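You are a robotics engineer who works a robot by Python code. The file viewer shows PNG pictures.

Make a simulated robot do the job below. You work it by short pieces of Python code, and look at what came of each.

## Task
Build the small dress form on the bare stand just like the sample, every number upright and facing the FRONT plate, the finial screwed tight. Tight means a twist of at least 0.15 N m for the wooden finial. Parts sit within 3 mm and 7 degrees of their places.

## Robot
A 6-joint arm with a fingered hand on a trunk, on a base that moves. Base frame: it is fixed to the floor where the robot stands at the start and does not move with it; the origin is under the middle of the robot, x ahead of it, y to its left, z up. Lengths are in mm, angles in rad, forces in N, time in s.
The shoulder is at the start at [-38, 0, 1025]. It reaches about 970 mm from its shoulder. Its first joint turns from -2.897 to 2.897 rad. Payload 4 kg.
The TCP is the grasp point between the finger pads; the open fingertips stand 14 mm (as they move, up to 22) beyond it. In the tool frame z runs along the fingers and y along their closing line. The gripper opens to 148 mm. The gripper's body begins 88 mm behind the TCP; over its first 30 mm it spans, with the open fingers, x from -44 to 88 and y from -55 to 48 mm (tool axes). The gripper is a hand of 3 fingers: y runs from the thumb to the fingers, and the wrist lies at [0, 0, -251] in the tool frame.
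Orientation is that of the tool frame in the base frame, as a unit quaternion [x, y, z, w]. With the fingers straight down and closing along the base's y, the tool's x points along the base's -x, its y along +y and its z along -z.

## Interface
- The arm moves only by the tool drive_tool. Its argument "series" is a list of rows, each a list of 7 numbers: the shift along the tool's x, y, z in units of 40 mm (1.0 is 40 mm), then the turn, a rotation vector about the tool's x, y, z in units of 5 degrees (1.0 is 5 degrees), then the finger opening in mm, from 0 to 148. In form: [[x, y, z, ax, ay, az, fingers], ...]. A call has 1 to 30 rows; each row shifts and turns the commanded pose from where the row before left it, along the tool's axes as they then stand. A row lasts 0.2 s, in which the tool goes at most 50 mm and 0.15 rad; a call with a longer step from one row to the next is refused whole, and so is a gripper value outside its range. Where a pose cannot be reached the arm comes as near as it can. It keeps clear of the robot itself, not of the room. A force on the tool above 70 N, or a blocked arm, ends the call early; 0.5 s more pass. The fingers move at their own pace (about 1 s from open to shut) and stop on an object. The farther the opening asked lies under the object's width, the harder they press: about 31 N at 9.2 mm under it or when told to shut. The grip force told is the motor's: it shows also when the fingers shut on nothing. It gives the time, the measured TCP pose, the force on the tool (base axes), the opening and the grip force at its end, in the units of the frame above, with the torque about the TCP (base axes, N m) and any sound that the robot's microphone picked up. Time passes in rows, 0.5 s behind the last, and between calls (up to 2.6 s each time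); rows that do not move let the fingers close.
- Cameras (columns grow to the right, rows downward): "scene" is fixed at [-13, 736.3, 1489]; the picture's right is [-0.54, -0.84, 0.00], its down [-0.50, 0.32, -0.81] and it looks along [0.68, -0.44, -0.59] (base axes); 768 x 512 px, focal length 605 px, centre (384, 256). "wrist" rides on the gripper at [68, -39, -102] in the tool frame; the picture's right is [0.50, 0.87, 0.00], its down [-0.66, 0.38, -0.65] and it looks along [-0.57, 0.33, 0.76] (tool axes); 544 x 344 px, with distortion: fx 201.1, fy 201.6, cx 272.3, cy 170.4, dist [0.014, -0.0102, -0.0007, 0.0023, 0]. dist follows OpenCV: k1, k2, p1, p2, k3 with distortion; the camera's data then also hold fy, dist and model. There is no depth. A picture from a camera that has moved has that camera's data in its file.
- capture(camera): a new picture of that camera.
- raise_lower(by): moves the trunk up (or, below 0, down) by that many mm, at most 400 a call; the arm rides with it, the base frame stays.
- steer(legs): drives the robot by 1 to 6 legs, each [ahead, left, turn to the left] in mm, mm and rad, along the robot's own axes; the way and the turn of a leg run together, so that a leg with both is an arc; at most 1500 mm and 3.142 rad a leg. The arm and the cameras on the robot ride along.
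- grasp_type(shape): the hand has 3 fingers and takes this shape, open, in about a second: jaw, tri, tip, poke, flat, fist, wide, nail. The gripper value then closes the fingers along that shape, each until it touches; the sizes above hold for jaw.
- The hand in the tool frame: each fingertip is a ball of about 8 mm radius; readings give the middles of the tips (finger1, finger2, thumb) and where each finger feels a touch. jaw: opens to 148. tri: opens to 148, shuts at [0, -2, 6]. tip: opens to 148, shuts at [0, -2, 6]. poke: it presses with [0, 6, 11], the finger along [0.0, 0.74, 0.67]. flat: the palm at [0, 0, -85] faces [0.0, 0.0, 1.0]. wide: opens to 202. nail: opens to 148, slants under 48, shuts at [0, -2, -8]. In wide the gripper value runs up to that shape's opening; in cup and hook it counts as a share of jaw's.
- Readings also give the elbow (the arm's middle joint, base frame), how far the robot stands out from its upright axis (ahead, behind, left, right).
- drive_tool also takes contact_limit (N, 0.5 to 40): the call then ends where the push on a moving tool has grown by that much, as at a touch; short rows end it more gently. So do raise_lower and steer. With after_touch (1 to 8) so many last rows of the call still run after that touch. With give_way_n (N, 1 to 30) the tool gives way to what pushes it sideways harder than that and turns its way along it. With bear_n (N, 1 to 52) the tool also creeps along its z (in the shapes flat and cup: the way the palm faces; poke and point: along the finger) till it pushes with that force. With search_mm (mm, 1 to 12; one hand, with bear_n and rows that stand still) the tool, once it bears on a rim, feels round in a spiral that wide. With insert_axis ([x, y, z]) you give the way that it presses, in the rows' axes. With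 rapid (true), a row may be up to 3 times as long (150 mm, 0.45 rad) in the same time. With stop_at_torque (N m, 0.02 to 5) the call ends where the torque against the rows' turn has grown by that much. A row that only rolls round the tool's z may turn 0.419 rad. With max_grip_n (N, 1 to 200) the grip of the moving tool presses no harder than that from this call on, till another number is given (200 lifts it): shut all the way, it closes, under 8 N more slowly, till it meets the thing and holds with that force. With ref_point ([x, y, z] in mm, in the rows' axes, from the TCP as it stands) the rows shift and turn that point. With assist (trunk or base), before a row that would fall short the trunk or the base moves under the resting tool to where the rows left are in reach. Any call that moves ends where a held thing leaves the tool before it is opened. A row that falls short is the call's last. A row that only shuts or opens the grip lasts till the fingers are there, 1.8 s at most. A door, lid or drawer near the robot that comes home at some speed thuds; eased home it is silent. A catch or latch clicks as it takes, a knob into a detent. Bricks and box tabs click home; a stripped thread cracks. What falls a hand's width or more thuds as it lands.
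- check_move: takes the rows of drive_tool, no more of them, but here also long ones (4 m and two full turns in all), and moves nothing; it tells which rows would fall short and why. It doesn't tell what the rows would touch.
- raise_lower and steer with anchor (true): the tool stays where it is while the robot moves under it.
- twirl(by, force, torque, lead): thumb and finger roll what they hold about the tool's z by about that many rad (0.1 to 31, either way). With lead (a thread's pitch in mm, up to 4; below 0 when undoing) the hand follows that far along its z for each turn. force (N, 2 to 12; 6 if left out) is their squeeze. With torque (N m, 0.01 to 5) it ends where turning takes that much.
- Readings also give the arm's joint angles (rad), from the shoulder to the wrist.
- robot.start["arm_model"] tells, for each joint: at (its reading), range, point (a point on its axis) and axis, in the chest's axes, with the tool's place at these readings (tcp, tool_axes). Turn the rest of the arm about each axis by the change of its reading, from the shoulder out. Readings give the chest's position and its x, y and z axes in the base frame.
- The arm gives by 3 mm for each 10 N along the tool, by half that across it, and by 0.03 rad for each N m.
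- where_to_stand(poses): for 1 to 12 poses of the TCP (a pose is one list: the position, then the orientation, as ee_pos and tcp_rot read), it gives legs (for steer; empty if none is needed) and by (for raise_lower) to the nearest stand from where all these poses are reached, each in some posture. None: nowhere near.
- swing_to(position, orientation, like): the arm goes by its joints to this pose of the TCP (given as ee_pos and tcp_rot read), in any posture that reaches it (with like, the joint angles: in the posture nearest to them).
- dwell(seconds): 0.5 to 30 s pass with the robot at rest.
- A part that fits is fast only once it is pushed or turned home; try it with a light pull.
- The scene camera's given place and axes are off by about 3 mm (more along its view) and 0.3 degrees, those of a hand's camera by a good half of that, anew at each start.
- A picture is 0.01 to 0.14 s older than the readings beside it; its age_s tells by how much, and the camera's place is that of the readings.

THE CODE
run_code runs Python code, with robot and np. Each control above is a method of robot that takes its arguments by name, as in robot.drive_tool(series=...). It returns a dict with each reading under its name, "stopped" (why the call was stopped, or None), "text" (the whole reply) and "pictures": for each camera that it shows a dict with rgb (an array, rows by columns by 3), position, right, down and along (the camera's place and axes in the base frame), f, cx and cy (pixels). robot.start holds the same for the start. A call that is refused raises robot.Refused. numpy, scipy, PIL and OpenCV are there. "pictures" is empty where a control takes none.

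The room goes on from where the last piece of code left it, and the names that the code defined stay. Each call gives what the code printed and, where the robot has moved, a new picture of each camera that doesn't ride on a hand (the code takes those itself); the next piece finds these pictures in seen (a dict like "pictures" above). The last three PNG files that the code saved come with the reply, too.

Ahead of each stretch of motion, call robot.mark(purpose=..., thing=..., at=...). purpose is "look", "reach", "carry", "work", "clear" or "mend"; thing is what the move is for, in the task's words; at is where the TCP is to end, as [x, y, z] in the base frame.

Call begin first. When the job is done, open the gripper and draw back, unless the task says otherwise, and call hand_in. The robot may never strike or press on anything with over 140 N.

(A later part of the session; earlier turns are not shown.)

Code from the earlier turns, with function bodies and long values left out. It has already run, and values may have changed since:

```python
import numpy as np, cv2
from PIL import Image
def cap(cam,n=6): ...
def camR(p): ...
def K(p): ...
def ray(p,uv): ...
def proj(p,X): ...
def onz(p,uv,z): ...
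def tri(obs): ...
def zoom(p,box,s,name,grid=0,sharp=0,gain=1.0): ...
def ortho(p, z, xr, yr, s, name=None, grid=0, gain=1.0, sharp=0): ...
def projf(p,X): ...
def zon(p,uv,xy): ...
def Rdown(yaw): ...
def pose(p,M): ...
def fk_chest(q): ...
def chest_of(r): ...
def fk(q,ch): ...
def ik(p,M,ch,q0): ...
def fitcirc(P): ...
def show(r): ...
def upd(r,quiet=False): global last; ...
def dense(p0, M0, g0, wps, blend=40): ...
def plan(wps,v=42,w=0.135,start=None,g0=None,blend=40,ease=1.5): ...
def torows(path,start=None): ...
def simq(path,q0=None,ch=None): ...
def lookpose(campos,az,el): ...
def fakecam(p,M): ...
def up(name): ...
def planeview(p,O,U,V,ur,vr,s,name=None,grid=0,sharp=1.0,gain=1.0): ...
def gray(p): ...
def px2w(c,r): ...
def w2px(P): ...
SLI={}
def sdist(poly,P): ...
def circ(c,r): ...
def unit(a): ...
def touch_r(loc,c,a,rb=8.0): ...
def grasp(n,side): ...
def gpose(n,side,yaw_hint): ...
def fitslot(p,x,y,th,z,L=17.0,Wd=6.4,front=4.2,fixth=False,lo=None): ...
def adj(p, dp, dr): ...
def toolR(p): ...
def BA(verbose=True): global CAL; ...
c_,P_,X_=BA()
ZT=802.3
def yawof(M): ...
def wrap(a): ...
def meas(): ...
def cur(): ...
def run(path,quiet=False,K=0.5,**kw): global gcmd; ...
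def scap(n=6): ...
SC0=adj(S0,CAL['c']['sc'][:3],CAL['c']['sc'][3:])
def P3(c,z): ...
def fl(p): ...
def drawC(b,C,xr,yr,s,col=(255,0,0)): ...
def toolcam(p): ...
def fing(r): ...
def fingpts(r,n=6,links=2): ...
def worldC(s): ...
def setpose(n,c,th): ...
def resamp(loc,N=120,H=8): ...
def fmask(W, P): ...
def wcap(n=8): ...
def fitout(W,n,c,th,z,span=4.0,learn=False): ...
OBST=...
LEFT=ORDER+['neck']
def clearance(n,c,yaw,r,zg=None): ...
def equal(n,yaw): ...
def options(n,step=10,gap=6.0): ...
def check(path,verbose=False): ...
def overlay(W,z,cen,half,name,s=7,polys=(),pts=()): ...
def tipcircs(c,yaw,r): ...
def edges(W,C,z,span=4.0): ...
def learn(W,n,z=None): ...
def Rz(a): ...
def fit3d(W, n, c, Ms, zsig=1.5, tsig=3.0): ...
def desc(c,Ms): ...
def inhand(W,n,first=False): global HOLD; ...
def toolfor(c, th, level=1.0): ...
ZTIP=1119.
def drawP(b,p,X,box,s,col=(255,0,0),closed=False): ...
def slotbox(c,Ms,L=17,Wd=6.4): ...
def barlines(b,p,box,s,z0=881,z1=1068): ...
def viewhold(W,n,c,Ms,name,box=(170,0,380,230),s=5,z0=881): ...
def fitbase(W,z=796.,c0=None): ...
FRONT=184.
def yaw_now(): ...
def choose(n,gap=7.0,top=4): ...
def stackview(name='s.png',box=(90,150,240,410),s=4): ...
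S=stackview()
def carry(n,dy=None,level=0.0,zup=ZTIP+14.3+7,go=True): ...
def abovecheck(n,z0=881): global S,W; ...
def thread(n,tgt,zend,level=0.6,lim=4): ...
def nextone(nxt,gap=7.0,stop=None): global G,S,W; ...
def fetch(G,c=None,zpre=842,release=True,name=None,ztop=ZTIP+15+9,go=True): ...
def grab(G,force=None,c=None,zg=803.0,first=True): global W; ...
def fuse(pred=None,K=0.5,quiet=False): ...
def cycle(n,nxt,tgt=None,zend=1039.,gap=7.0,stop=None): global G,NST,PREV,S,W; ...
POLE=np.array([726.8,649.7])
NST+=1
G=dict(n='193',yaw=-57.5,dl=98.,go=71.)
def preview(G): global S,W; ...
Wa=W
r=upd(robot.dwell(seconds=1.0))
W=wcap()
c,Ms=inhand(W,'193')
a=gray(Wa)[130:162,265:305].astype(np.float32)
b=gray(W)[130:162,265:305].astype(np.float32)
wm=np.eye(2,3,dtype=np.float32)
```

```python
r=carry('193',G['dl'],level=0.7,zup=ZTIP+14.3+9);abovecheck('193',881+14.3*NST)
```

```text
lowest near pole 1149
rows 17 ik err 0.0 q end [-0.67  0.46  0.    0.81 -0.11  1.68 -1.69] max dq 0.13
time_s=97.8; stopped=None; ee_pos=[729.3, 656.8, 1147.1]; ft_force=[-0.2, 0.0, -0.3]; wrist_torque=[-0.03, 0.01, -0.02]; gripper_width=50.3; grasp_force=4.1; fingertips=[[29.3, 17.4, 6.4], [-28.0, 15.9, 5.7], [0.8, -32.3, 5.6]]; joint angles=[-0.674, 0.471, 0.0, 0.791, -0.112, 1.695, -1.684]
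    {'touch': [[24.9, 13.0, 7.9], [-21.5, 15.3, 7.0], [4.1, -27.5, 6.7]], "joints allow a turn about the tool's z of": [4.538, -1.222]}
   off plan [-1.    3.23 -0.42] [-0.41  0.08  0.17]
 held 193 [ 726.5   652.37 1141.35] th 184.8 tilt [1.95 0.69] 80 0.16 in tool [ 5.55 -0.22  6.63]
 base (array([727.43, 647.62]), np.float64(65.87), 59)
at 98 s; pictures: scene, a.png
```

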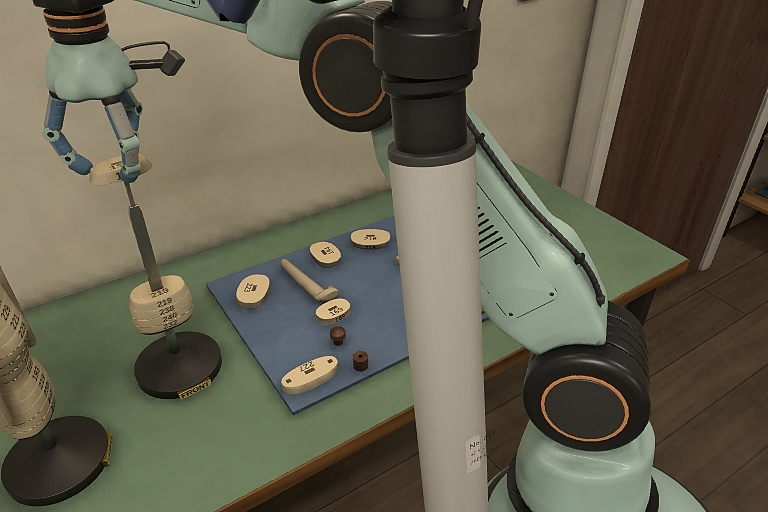

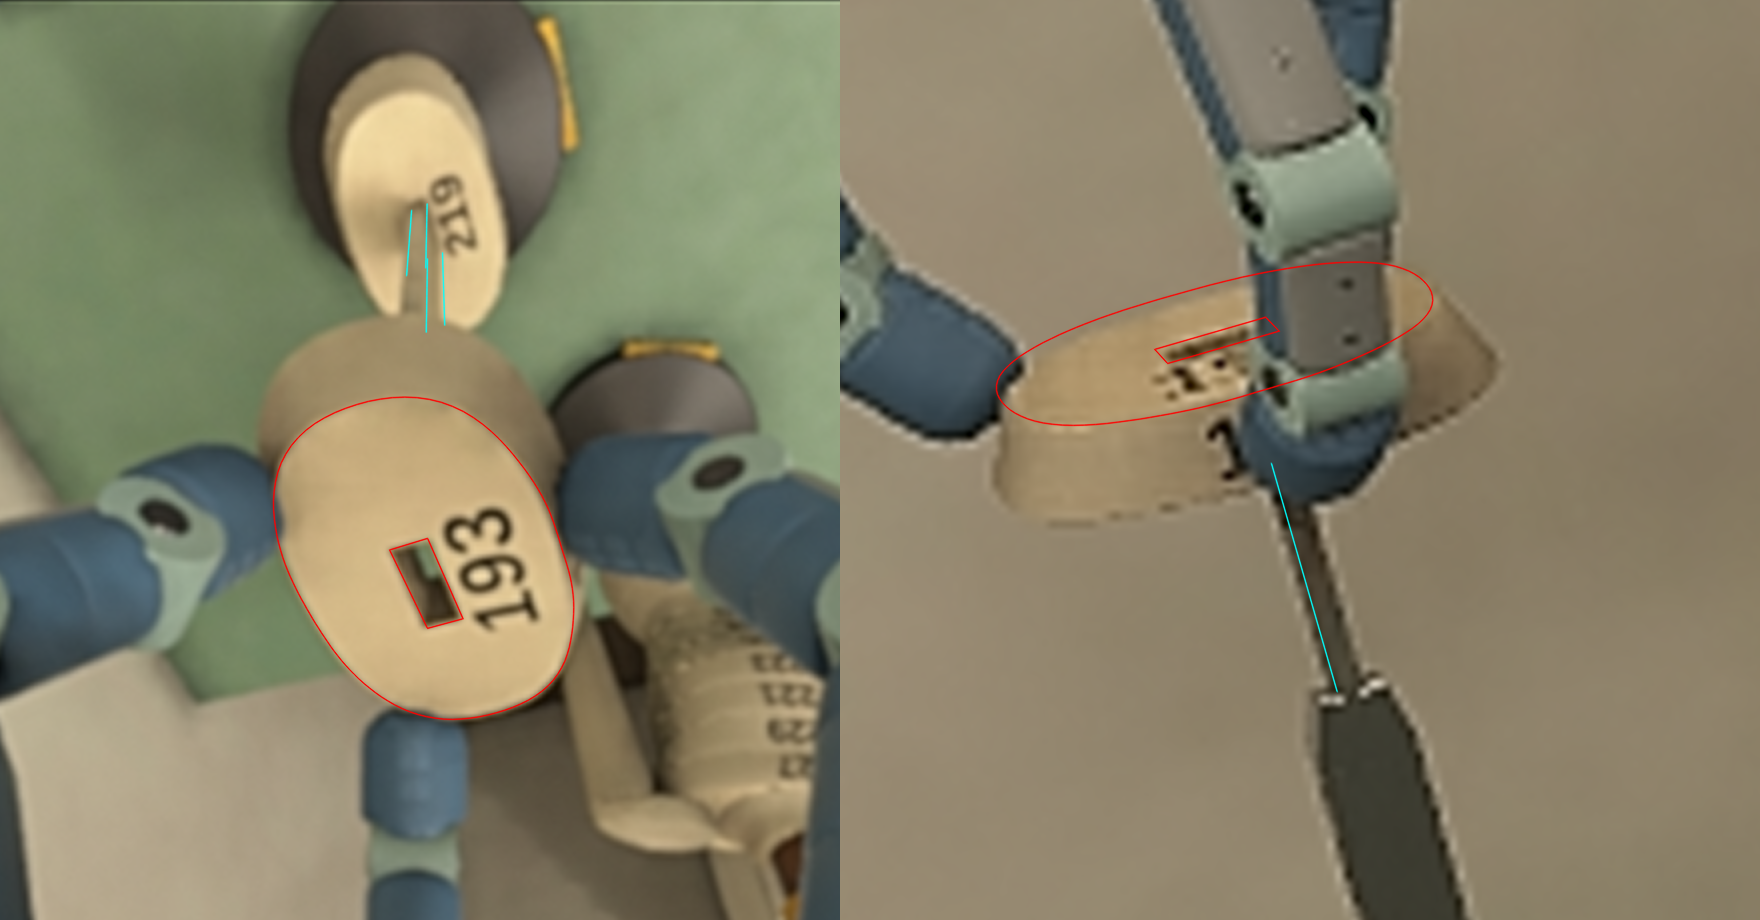

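```python
cycle('193',None,(727.1,649.3))
options('169',gap=5.5)
a=overlay(P_['W1'],800,(745,385),65,None,s=5);b=overlay(P_['W3'],800,(745,385),65,None,s=5);c=overlay(SC0,800,(745,385),65,None,s=5)
for im in (a,b,c): drawC(im,OBST['arm1'][0].astype(float),(680,810),(320,450),5)
Image.fromarray(np.hstack([a,b,c])).save('a.png')
```

```text
threaded to [ 730.82  653.06 1039.37] [-0.5, 0.2, 0.4] 50.0
 held 193 [ 726.94  649.16 1032.15] th 181.6 tilt [0.43 0.46] 78 0.16 in tool [ 5.79 -0.22  6.99]
169 d 0 yaw 156 [700.   389.31] r 35.0 open 40.8 slant [ 0. 18. 18.] clear -7.4 arm1
169 d 10 yaw 166 [698.99 392.75] r 34.8 open 41.1 slant [ 8. 29. 15.] clear -9.6 arm1
169 d 20 yaw 176 [697.06 394.9 ] r 34.5 open 40.8 slant [19. 29.  4.] clear -9.6 arm1
169 d 30 yaw -174 [694.8  395.43] r 34.3 open 40.4 slant [23. 24.  3.] clear -9.6 arm1
169 d 40 yaw -164 [692.67 394.4 ] r 34.4 open 40.7 slant [29. 15.  7.] clear -9.6 arm1
169 d 50 yaw -154 [691.18 391.87] r 34.7 open 40.6 slant [22. 12. 18.] clear -9.6 arm1
169 d 60 yaw -144 [690.83 388.42] r 34.8 open 40.7 slant [20.  0. 20.] clear -9.6 arm1
169 d 70 yaw -134 [691.84 385.1 ] r 34.7 open 40.6 slant [18. 12. 22.] clear -9.6 arm1
169 d 80 yaw -124 [693.79 382.91] r 34.4 open 40.7 slant [ 7. 15. 29.] clear -6.4 arm1
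169 d 90 yaw -114 [696.08 382.31] r 34.3 open 40.4 slant [ 3. 24. 23.] clear -1.0 arm1
169 d 100 yaw -104 [698.19 383.26] r 34.5 open 40.8 slant [ 4. 29. 19.] clear 3.9 fin
169 d 110 yaw -94 [699.67 385.75] r 34.8 open 41.1 slant [15. 29.  8.] clear 1.7 arm1
at 103 s; pictures: scene, a.png
```

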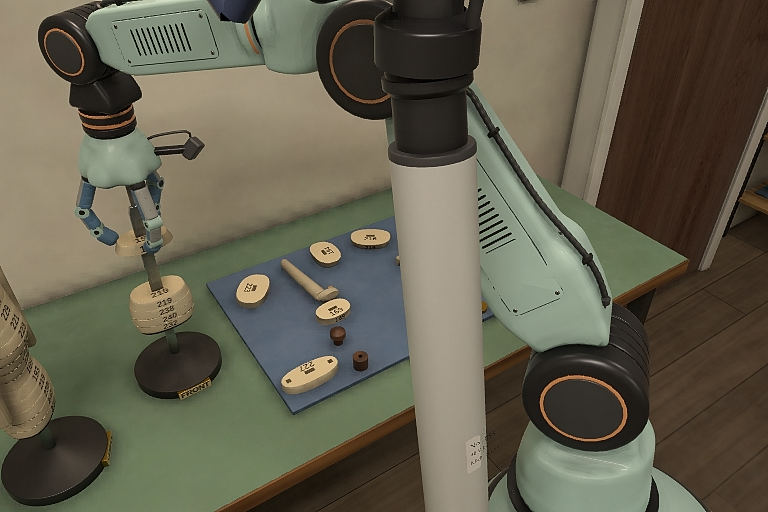

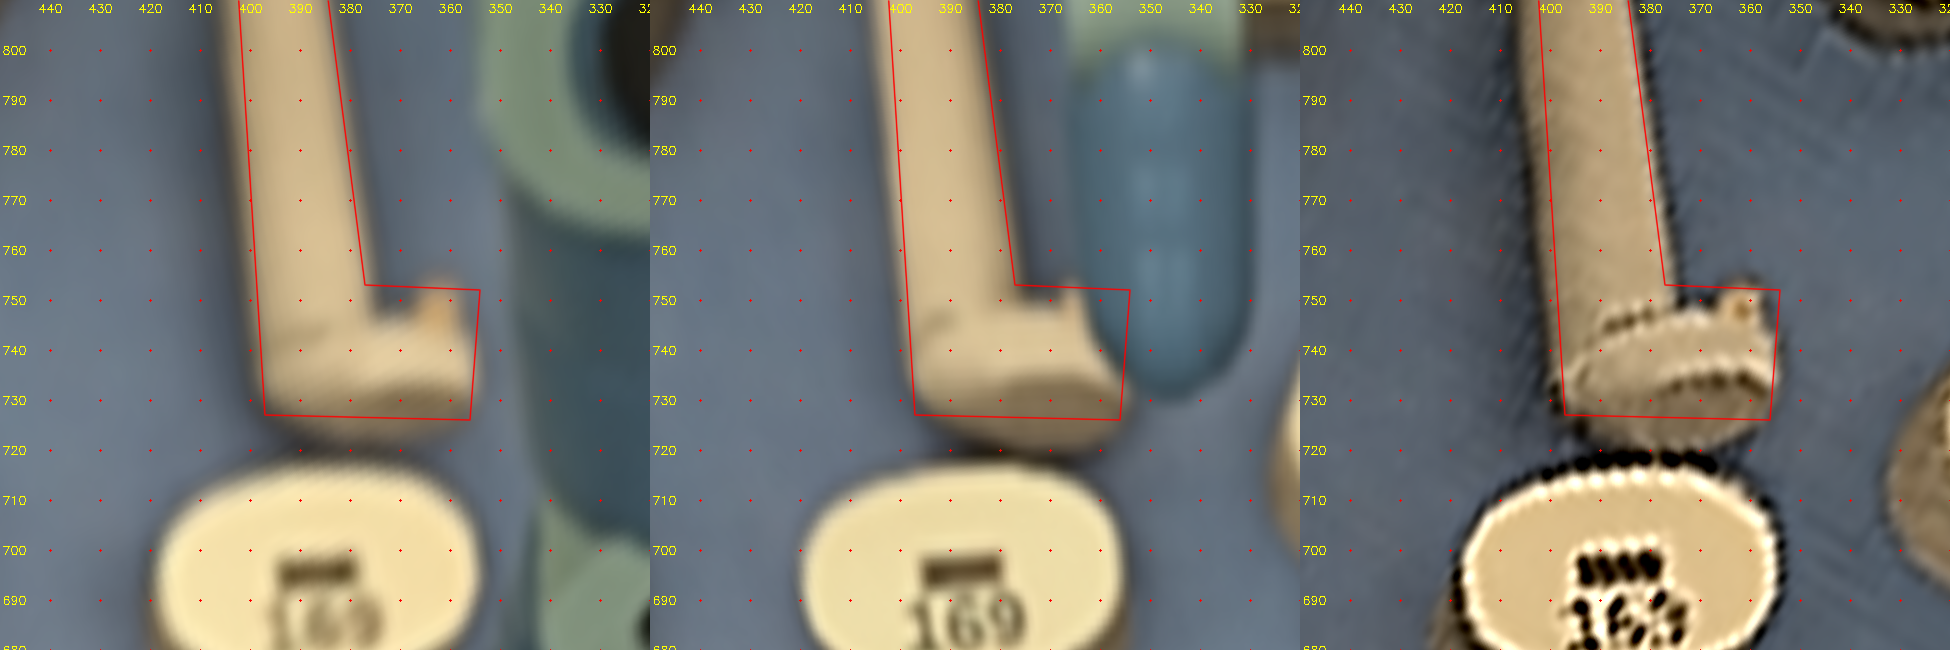

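```python
OBST['arm1']=(np.array([(728,388),(728,356),(754,355),(754,376),(869,392),(869,407),(736,399)]),22)
c,rr,cs=equal('169',21.5);print(c,rr,clearance('169',c,21.5,41))
G=dict(n='169',yaw=21.5,dl=-1.,go=66.)
r=fetch(G,zpre=845);preview(G)
c,rr,cs=equal('169',G['yaw']);print(clearance('169',c,G['yaw'],41))
dips=[circ(c+55*unit(G['yaw']+k),9) for k in (30,150,270)]
overlay(W,810,c,90,'a.png',s=6,polys=[OBST['arm1'][0].astype(float),OBST['fin'][0]],pts=tipcircs(c,G['yaw'],41)+dips);0
```

```text
[699.18 384.58] 34.671255981316854 (np.float64(6.858678117036272), 'fin')
 lowest near pole 1150
rows 15 ik err 0.0 q end [-0.13  0.32  0.    1.94 -0.04  0.7  -1.79] max dq 0.19
 let go: 69.3 {}
time_s=107.3; stopped=None; ee_pos=[699.3, 383.0, 842.3]; ft_force=[-1.0, 0.0, 0.0]; wrist_torque=[-0.03, 0.0, 0.01]; gripper_width=66.4; grasp_force=0.1; fingertips=[[35.7, 19.7, 5.8], [-35.0, 21.1, 6.2], [-0.1, -41.4, 5.7]]; joint angles=[-0.134, 0.321, 0.0, 1.934, -0.04, 0.702, -1.789]
    {"joints allow a turn about the tool's z of": [4.712, -1.222]}
   off plan [ 0.68 -0.49 -2.34] [0.04 0.16 0.08]
 expected [696.51 388.97] 185.55667461758057
 learn 169 [694.88 386.67 185.67   0.  ] 111 0.05 slot off along 0.35 across -0.06
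(np.float64(7.920142838112456), 'fin')
at 107 s; pictures: scene, p.png, a.png
```

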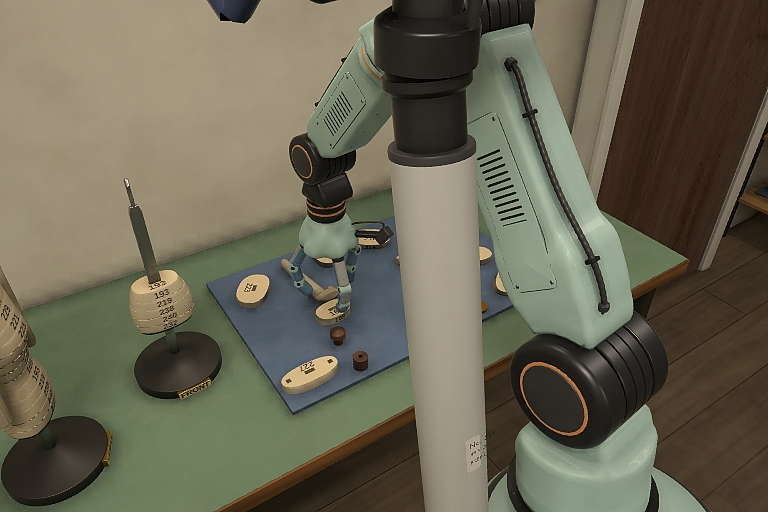

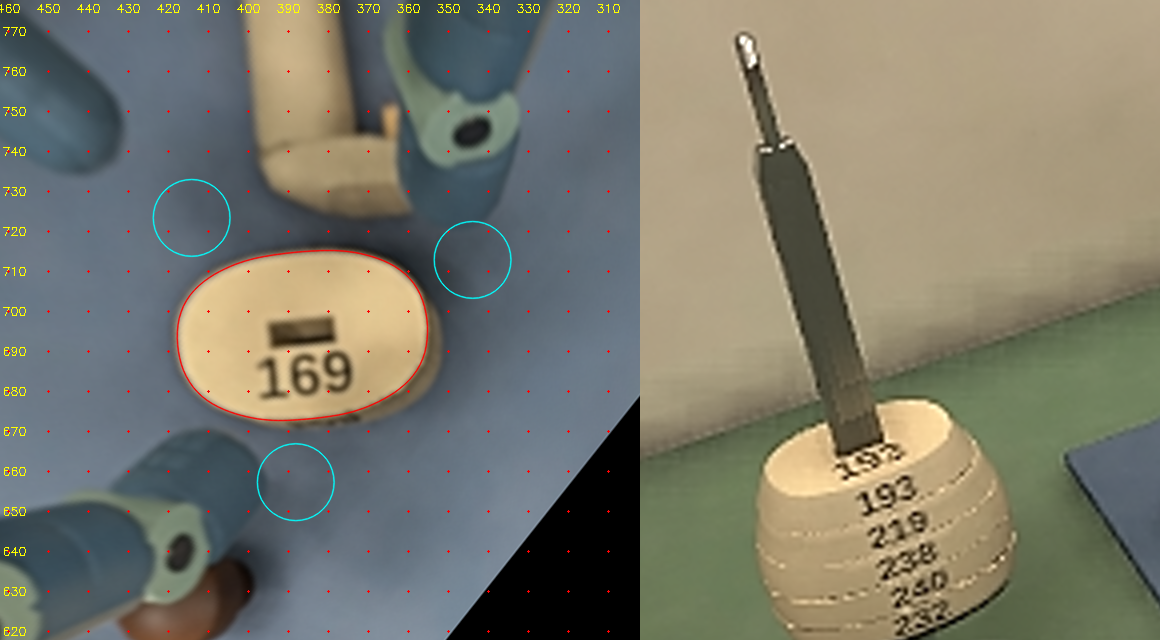

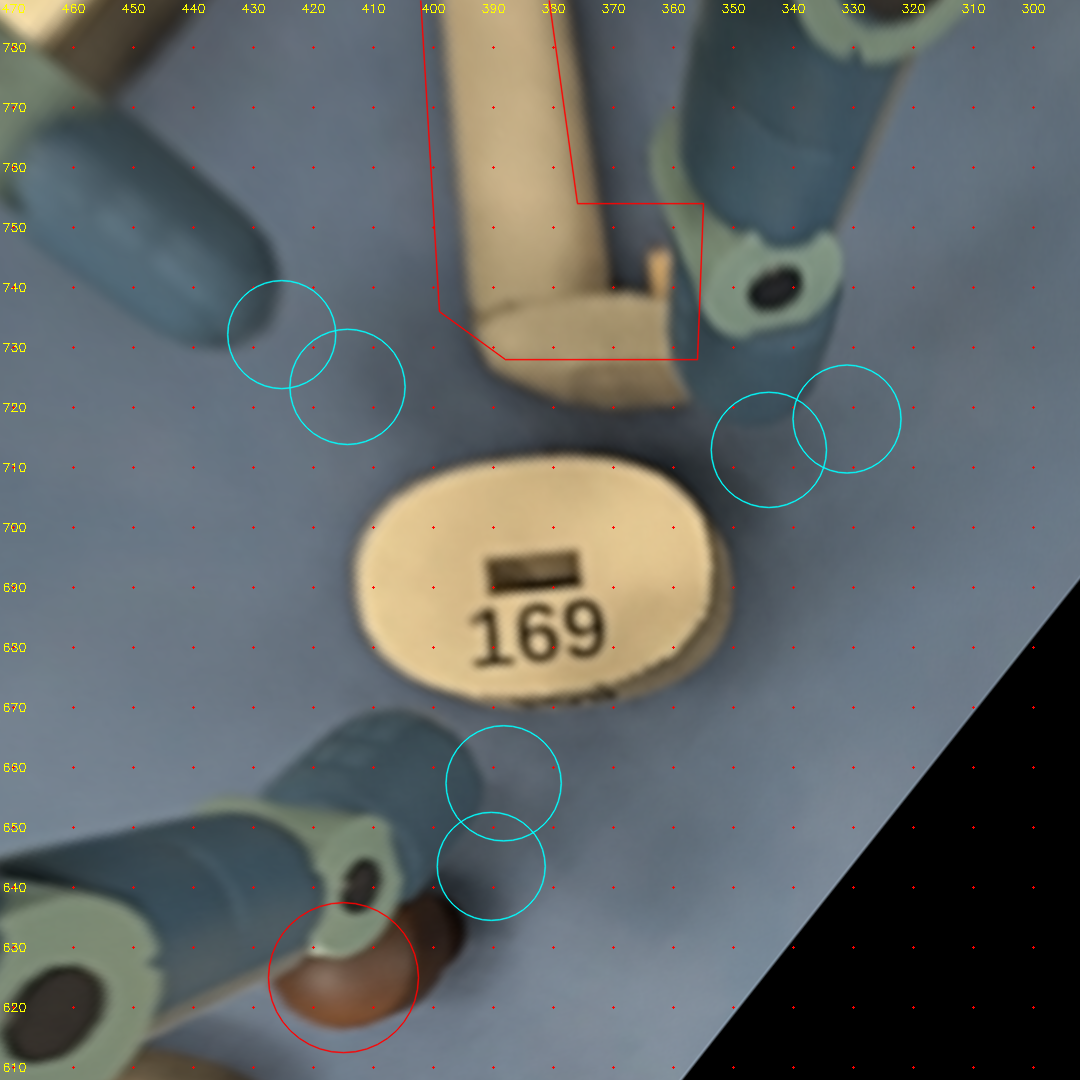

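```python
if grab(G,force=5,c=c+[0,-0.8],zg=804.0):
    r=carry('169',G['dl'],zup=ZTIP+14.3+10);abovecheck('169',881+14.3*NST)
```

```text
clearance (np.float64(8.579820565364221), 'fin')
 down at [697.43 381.4  804.23] None [-0.5, -0.2, 0.1]
 grip 46.3 5.6 [[22.1, 14.5, 5.9], [-20.8, 15.2, 5.5], [1.2, -24.3, 6.2]] [-0.4, 0.4, 0.5]
 held 169 [692.5  387.17 802.22] th 187.2 tilt [-0.42  0.1 ] 81 0.07 in tool [2.24 7.08 2.14]
 lowest near pole 1145
rows 13 ik err 0.0 q end [-0.65  0.48  0.    0.78 -0.12  1.73 -1.27] max dq 0.15
time_s=113.6; stopped=None; ee_pos=[727.9, 644.9, 1146.7]; ft_force=[-0.4, -0.3, -0.3]; wrist_torque=[-0.04, 0.02, 0.02]; gripper_width=46.1; grasp_force=5.3; fingertips=[[28.2, 15.2, 6.3], [-25.9, 15.3, 6.3], [-0.6, -28.3, 5.5]]; joint angles=[-0.66, 0.466, 0.0, 0.798, -0.117, 1.721, -1.258]
    {'touch': [[22.1, 12.9, 5.7], [-20.4, 15.6, 5.5], [0.5, -23.3, 6.2]], "joints allow a turn about the tool's z of": [4.189, -1.745]}
   off plan [-3.12  1.77  1.21] [ 0.24 -0.15 -0.25]
 held 169 [ 724.44  651.82 1143.67] th 185.8 tilt [0.01 0.  ] 77 0.14 in tool [1.92 7.7  2.75]
 base (array([725.76, 647.27]), np.float64(65.38), 62)
at 114 s; pictures: scene, a.png
```

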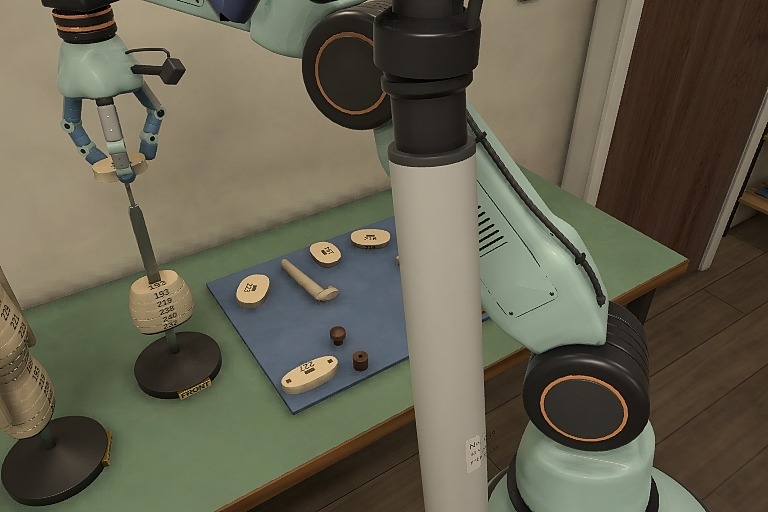

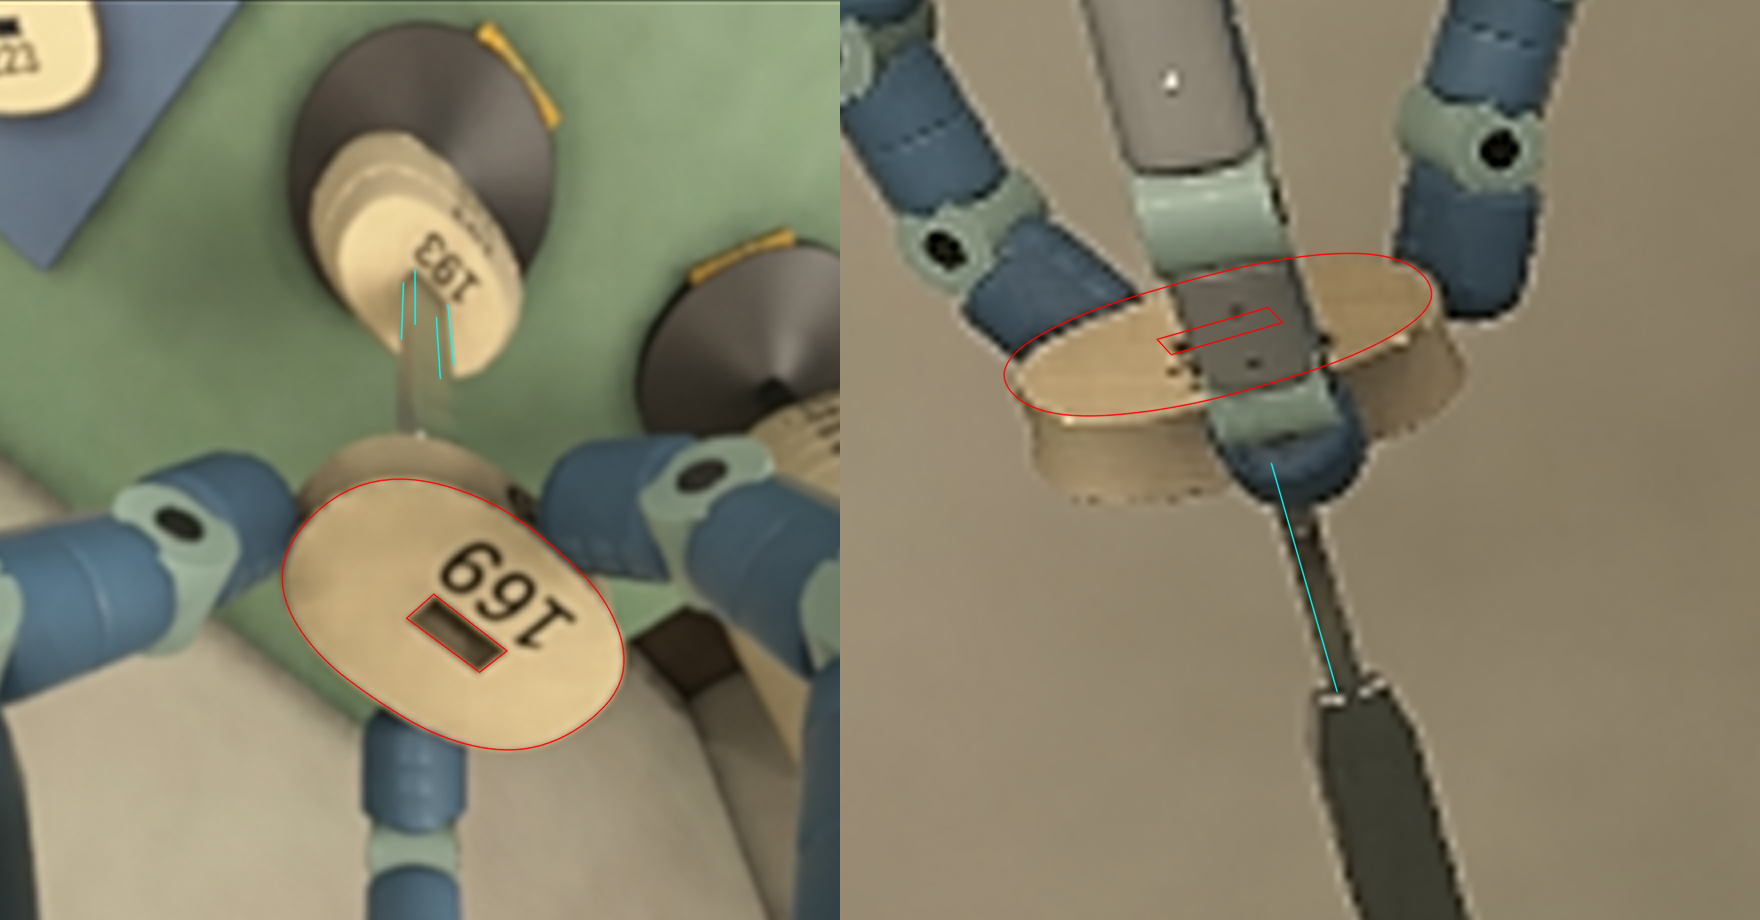

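```python
FORCE={}
_grab=grab
def grab(G,force=7,c=None,zg=804.3,first=True): return _grab(G,force,c,zg,first)
def nextone(nxt,gap=7.0,stop=None):
    global G
    G=choose(nxt,gap,top=1);r=fetch(G)
    if not isinstance(r,dict) or r['stopped']: return
    if preview(G) and stop!='pre' and grab(G):
        carry(nxt,G['dl'],zup=ZTIP+14.3+8);abovecheck(nxt,881+14.3*NST)
cycle('169','178',(726.6,649.0))
```

```text
time_s=115.1; stopped=stopped in row 4: the force on the tool changed by as much as was asked; the commanded pose now lies on the row's line, as far along as the tool got; ee_pos=[729.9, 640.0, 1134.2]; ft_force=[0.2, -0.1, -0.4]; wrist_torque=[0.0, 0.0, 0.03]; gripper_width=45.6; grasp_force=5.4; fingertips=[[28.2, 15.2, 6.3], [-25.9, 15.7, 5.0], [0.4, -26.3, 5.1]]; joint angles=[-0.648, 0.456, 0.0, 0.852, -0.112, 1.677, -1.243]
    {'touch': [[21.9, 14.6, 6.4], [-20.4, 14.9, 5.2], [0.1, -21.4, 5.4]], "joints allow a turn about the tool's z of": [4.189, -1.745], 'stopped in row 4': "the force on the tool changed by as much as was asked; the commanded pose now lies on the row's line, as far along as the tool got"}
 threaded to [ 730.83  640.25 1134.63] [0.2, -0.1, -0.4] 45.6
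 held 169 [ 726.82  649.09 1130.87] th 189.1 tilt [1.32 0.39] 73 0.14 in tool [1.28 9.6  3.81]
STOPPED HIGH
at 115 s; pictures: scene, a.png
```

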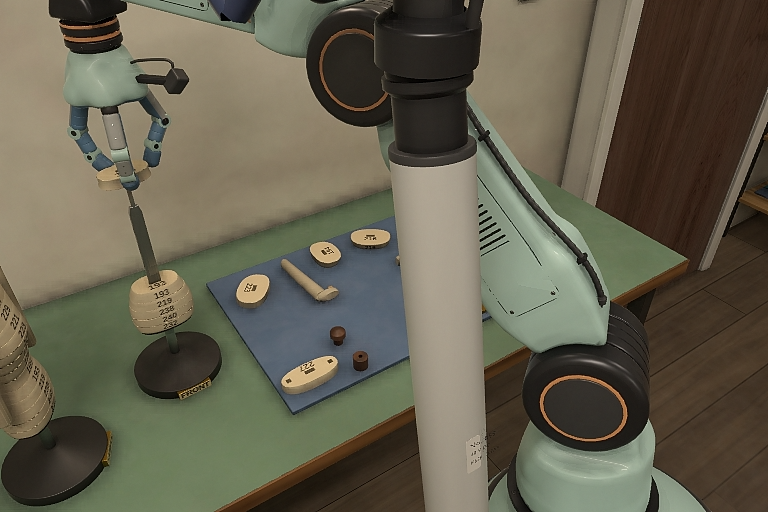

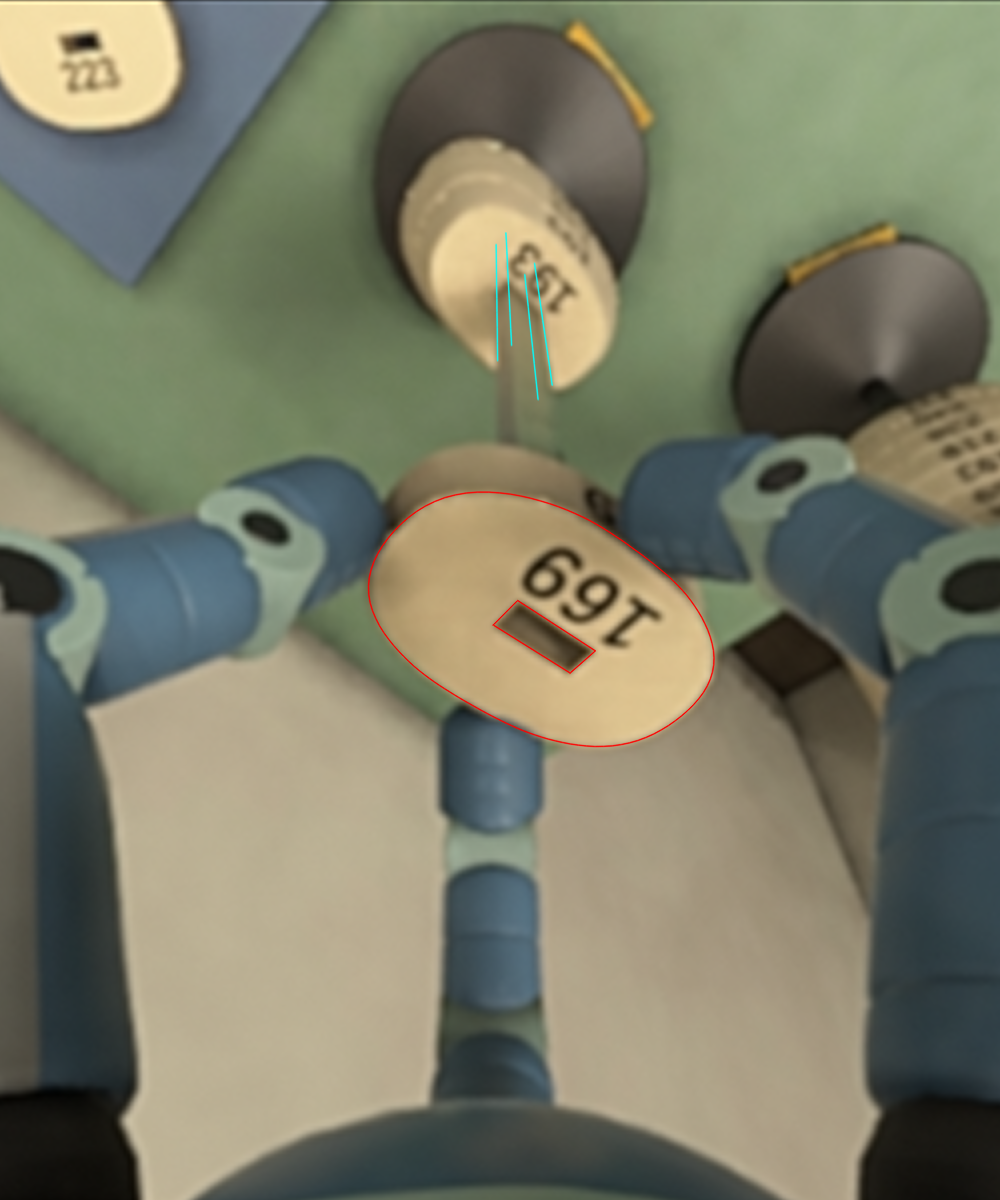

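```python
pa,Ma=toolfor(P3((726.8,649.1),1112),FRONT,0.5);pb=pa.copy();pb[2]=1039
path=plan([(pa,Ma,0.,0)],v=7,w=0.04,ease=0)+plan([(pb,Ma,0.)],v=10,ease=0,start=(pa,Ma))
robot.mark(purpose='carry',thing='slice 169',at=fl(pb))
r=run(path,contact_limit=4,K=0.3)
W=wcap();c,Ms=inhand(W,'169');viewhold(W,'169',c,Ms,'a.png',box=(150,0,400,300),s=3)
if not r['stopped']:
    LEFT.remove('169');PREV='slice 169';NST+=1
    nextone('178')
```

```text
time_s=119.2; stopped=None; ee_pos=[730.8, 639.8, 1038.4]; ft_force=[-2.0, -0.4, 1.3]; wrist_torque=[0.03, 0.02, 0.03]; gripper_width=44.6; grasp_force=4.4; fingertips=[[28.5, 16.8, 6.2], [-24.8, 16.2, 5.2], [-0.5, -27.7, 5.8]]; joint angles=[-0.63, 0.424, 0.0, 1.182, -0.122, 1.374, -1.133]
    {'touch': [[23.0, 14.8, 6.6], [-19.2, 16.1, 5.9], [-0.4, -21.3, 5.6]], "joints allow a turn about the tool's z of": [4.014, -1.745]}
   off plan [ 1.58  0.32 -0.39] [-0.17 -0.01 -0.17]
 held 169 [ 726.23  649.73 1035.01] th 184.8 tilt [ 0.88 -0.17] 57 0.09 in tool [ 2.21 10.33  3.86]
 cost 3.1 yaw 38 turn -159 open r 42.4 (34.7) clear 8.5 229 slant 25 az 85
 lowest near pole 1150
rows 20 ik err 0.0 q end [ 0.5   0.44  0.    1.76  0.13  0.78 -2.83] max dq 0.17
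 let go: 69.3 {}
time_s=124.9; stopped=None; ee_pos=[687.7, 83.6, 844.9]; ft_force=[-0.2, -0.3, -0.8]; wrist_torque=[-0.01, 0.05, 0.01]; gripper_width=69.3; grasp_force=0.1; fingertips=[[36.2, 21.7, 5.5], [-35.6, 20.5, 5.9], [-0.2, -41.8, 5.6]]; joint angles=[0.506, 0.429, 0.0, 1.766, 0.126, 0.78, -2.827]
    {"joints allow a turn about the tool's z of": [5.76, -0.175]}
   off plan [-2.07 -2.27  2.41] [-0.22  0.04 -0.14]
 expected [684.76  80.47] -16.700999603630123
 learn 178 [684.97  79.4  -16.43   0.01] 120 0.04 slot off along -0.08 across 0.69
 clearance (np.float64(8.339844975985086), '229')
 down at [689.83  85.72 803.94] [[37.2, 23.4, 14.8], None, None] [-0.5, -0.8, 2.2]
 grip 46.3 7.0 [[24.5, 13.2, 4.9], [-17.8, 11.4, 3.3], [3.8, -23.3, 3.7]] [-0.5, -0.2, -0.7]
 held 178 [681.39  75.66 805.72] th 340.8 tilt [-0.74  3.  ] 84 0.09 in tool [12.91 -2.85 -1.68]
 lowest near pole 1140
rows 22 ik err 0.0 q end [-0.65  0.42  0.    0.89 -0.11  1.67  1.13] max dq 0.21
time_s=133.4; stopped=None; ee_pos=[723.2, 637.7, 1140.1]; ft_force=[-0.3, -0.4, -0.8]; wrist_torque=[0.02, -0.02, -0.01]; gripper_width=45.5; grasp_force=6.8; fingertips=[[28.5, 15.8, 5.0], [-23.9, 14.0, 4.8], [0.5, -29.6, 6.3]]; joint angles=[-0.653, 0.433, 0.0, 0.876, -0.113, 1.682, 1.127]
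    {'touch': [[25.9, 11.8, 5.3], [-17.3, 9.3, 3.3], [3.4, -23.6, 5.2]], "joints allow a turn about the tool's z of": [1.745, -4.014]}
   off plan [ 0.06  1.02 -0.  ] [0.06 0.05 0.01]
 held 178 [ 726.4   650.79 1141.12] th 186.2 tilt [ 1.51 -3.18] 75 0.16 in tool [12.94 -3.37 -1.49]
 base (array([725.2 , 651.22]), np.float64(66.0), 59)
at 133 s; pictures: scene, p.png, a.png
```

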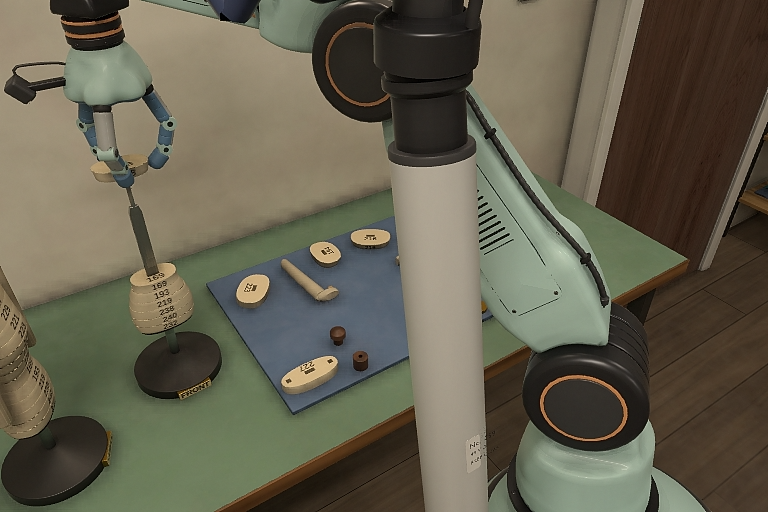

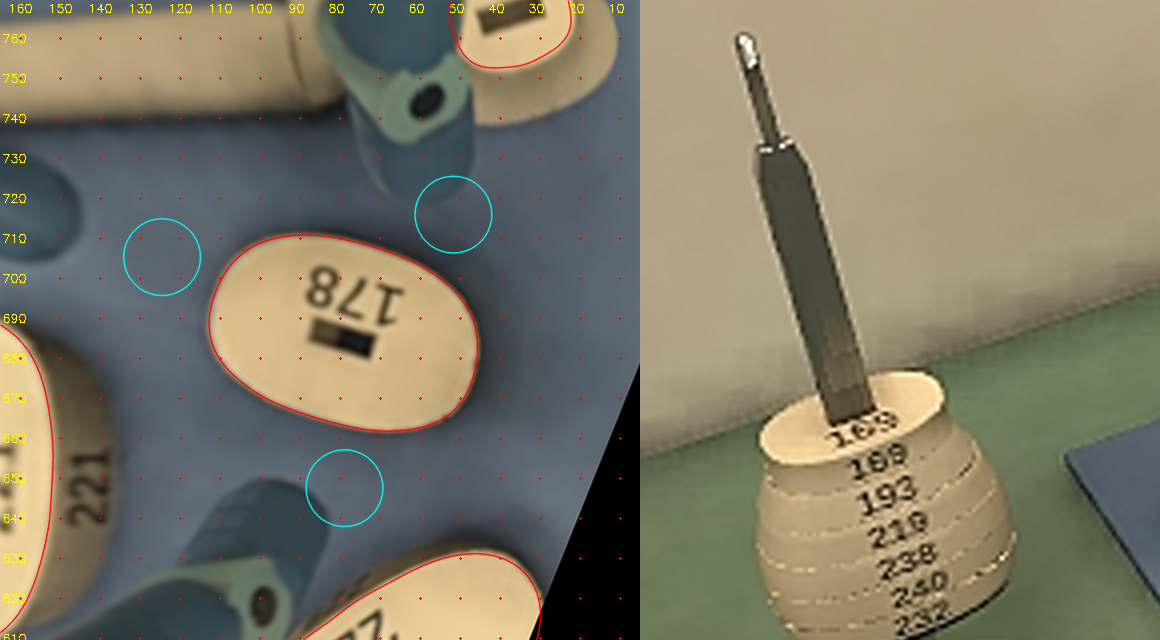

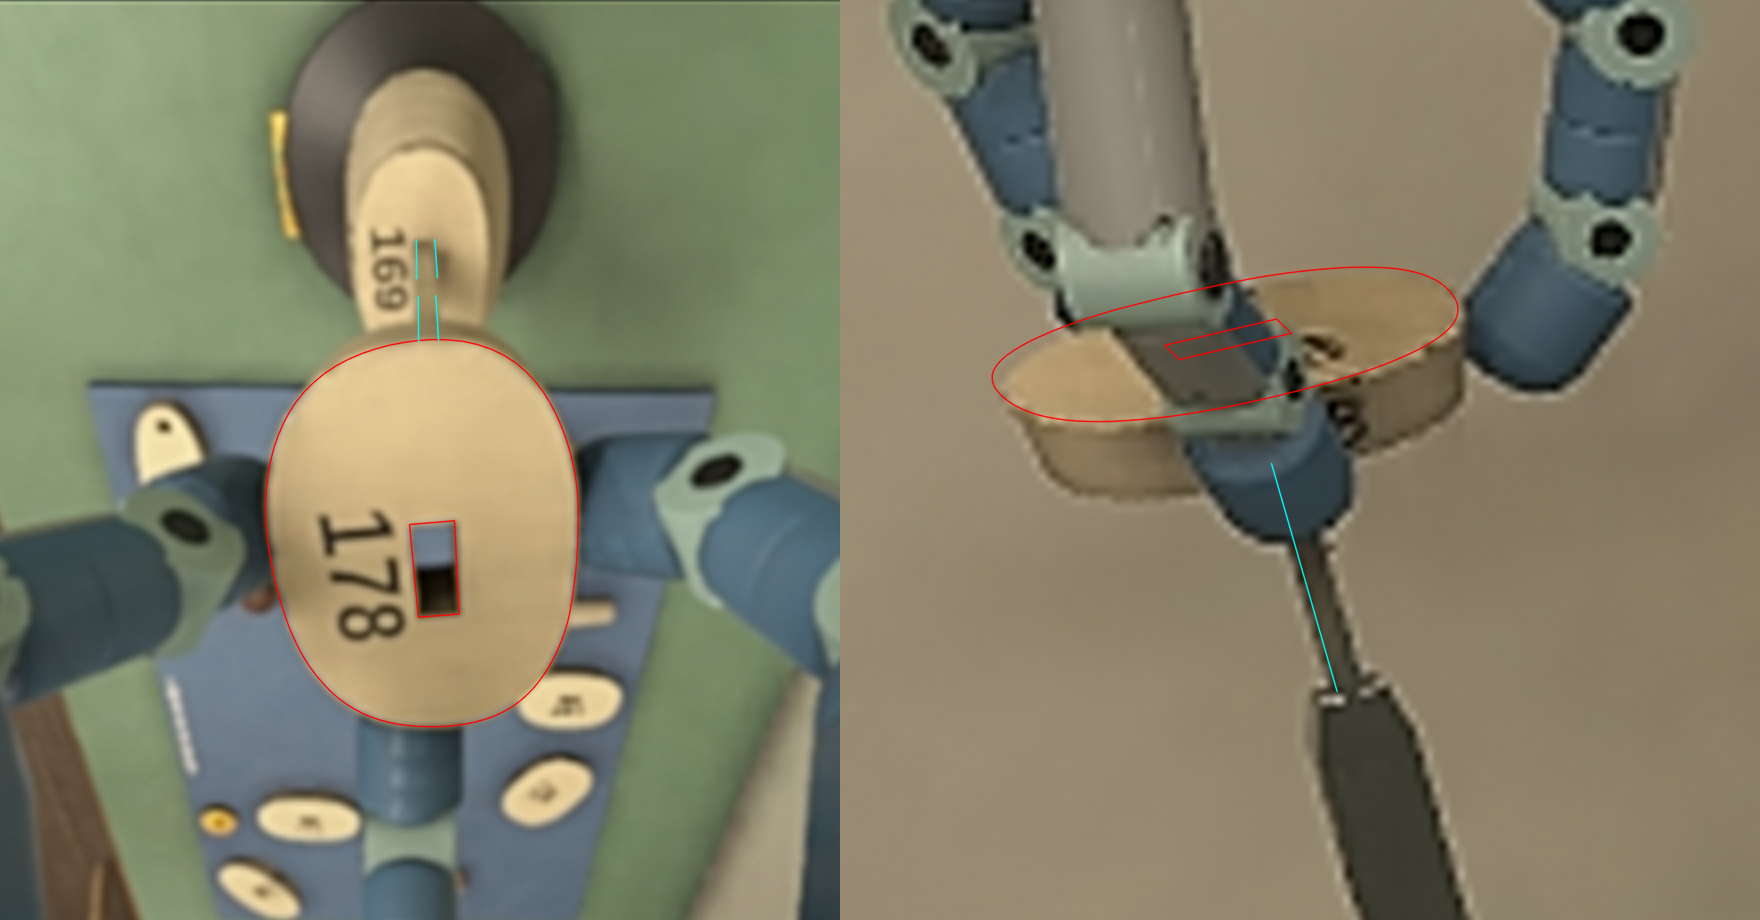

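```python
def thread(n,tgt,zend,level=0.7,lim=4):
    pa,Ma=toolfor(P3(tgt,ZTIP+14.3+4.5),FRONT,level);pb=pa.copy();pb[2]=zend;pm=pa-[0,0,6]
    path=plan([(pa,Ma,0.,0)],v=5,w=0.04,ease=0)+plan([(pm,Ma,0.)],v=3.1,ease=0,start=(pa,Ma))+plan([(pb,Ma,0.)],v=10,ease=0,start=(pm,Ma))
    robot.mark(purpose='carry',thing='slice '+n if n!='neck' else 'neck base',at=fl(pb))
    r=run(path,contact_limit=lim,K=0.3,quiet=True);print(' threaded to',cur()[0],r['ft_force'],r['gripper_width']);return r
POLE=np.array([726.6,649.5])
cycle('178','194',(726.4,649.7))
```

```text
threaded to [ 723.2   636.5  1038.95] [-1.3, -0.3, 0.7] 45.3
 held 178 [ 726.58  649.72 1040.12] th 183.5 tilt [-0.54  0.82] 77 0.13 in tool [13.05 -3.81 -1.62]
 cost 0.8 yaw -65 turn -86 open r 46.0 (38.5) clear 7.0 arm1 slant 21 az 55
 lowest near pole 1150
rows 16 ik err 0.0 q end [ 0.02  0.63  0.    1.33  0.    0.98 -0.45] max dq 0.16
 let go: 75.9 {}
time_s=143.2; stopped=None; ee_pos=[843.3, 314.7, 841.4]; ft_force=[-1.0, 0.1, 0.2]; wrist_torque=[-0.03, 0.0, 0.01]; gripper_width=76.2; grasp_force=0.0; fingertips=[[40.5, 22.7, 5.1], [-39.8, 23.5, 5.8], [-0.4, -45.5, 6.4]]; joint angles=[0.017, 0.632, 0.0, 1.337, 0.007, 0.988, -0.452]
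    {"joints allow a turn about the tool's z of": [3.316, -2.443]}
   off plan [-2.08 -0.79  0.19] [ 0.17  0.09 -0.33]
 expected [847.01 322.33] 269.71809984373436
 learn 194 [847.85 322.72 268.96   0.01] 120 0.05 slot off along 0.14 across 0.47
 clearance (np.float64(6.720033186355023), 'arm1')
 down at [846.7  314.99 804.53] None [0.6, 0.6, 0.5]
 grip 52.3 6.7 [[27.0, 15.5, 5.4], [-21.8, 16.6, 3.7], [3.9, -27.1, 3.9]] [-0.8, -0.1, -0.6]
 held 194 [849.76 325.14 804.37] th 270.1 tilt [-2.34  5.17] 86 0.08 in tool [8.12 6.79 0.28]
 lowest near pole 1142
rows 15 ik err 0.0 q end [-0.68  0.44  0.    0.87 -0.12  1.69  1.73] max dq 0.2
time_s=150.3; stopped=None; ee_pos=[715.0, 651.9, 1140.9]; ft_force=[0.1, -0.7, -0.4]; wrist_torque=[-0.02, -0.01, -0.03]; gripper_width=52.2; grasp_force=7.0; fingertips=[[32.3, 18.6, 6.2], [-27.5, 16.6, 5.2], [0.5, -30.5, 6.6]]; joint angles=[-0.686, 0.443, 0.0, 0.857, -0.122, 1.698, 1.731]
    {'touch': [[26.7, 16.8, 4.9], [-21.0, 16.5, 3.5], [3.1, -25.8, 4.3]], "joints allow a turn about the tool's z of": [1.222, -4.712]}
   off plan [-0.7   0.32 -0.49] [-0.29  0.05 -0.07]
 held 194 [ 726.28  648.26 1140.62] th 184.4 tilt [4.37 1.48] 84 0.14 in tool [7.62 8.2  0.58]
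 base (array([726.98, 651.57]), np.float64(65.73), 61)
at 150 s; pictures: scene, p.png, a.png
```

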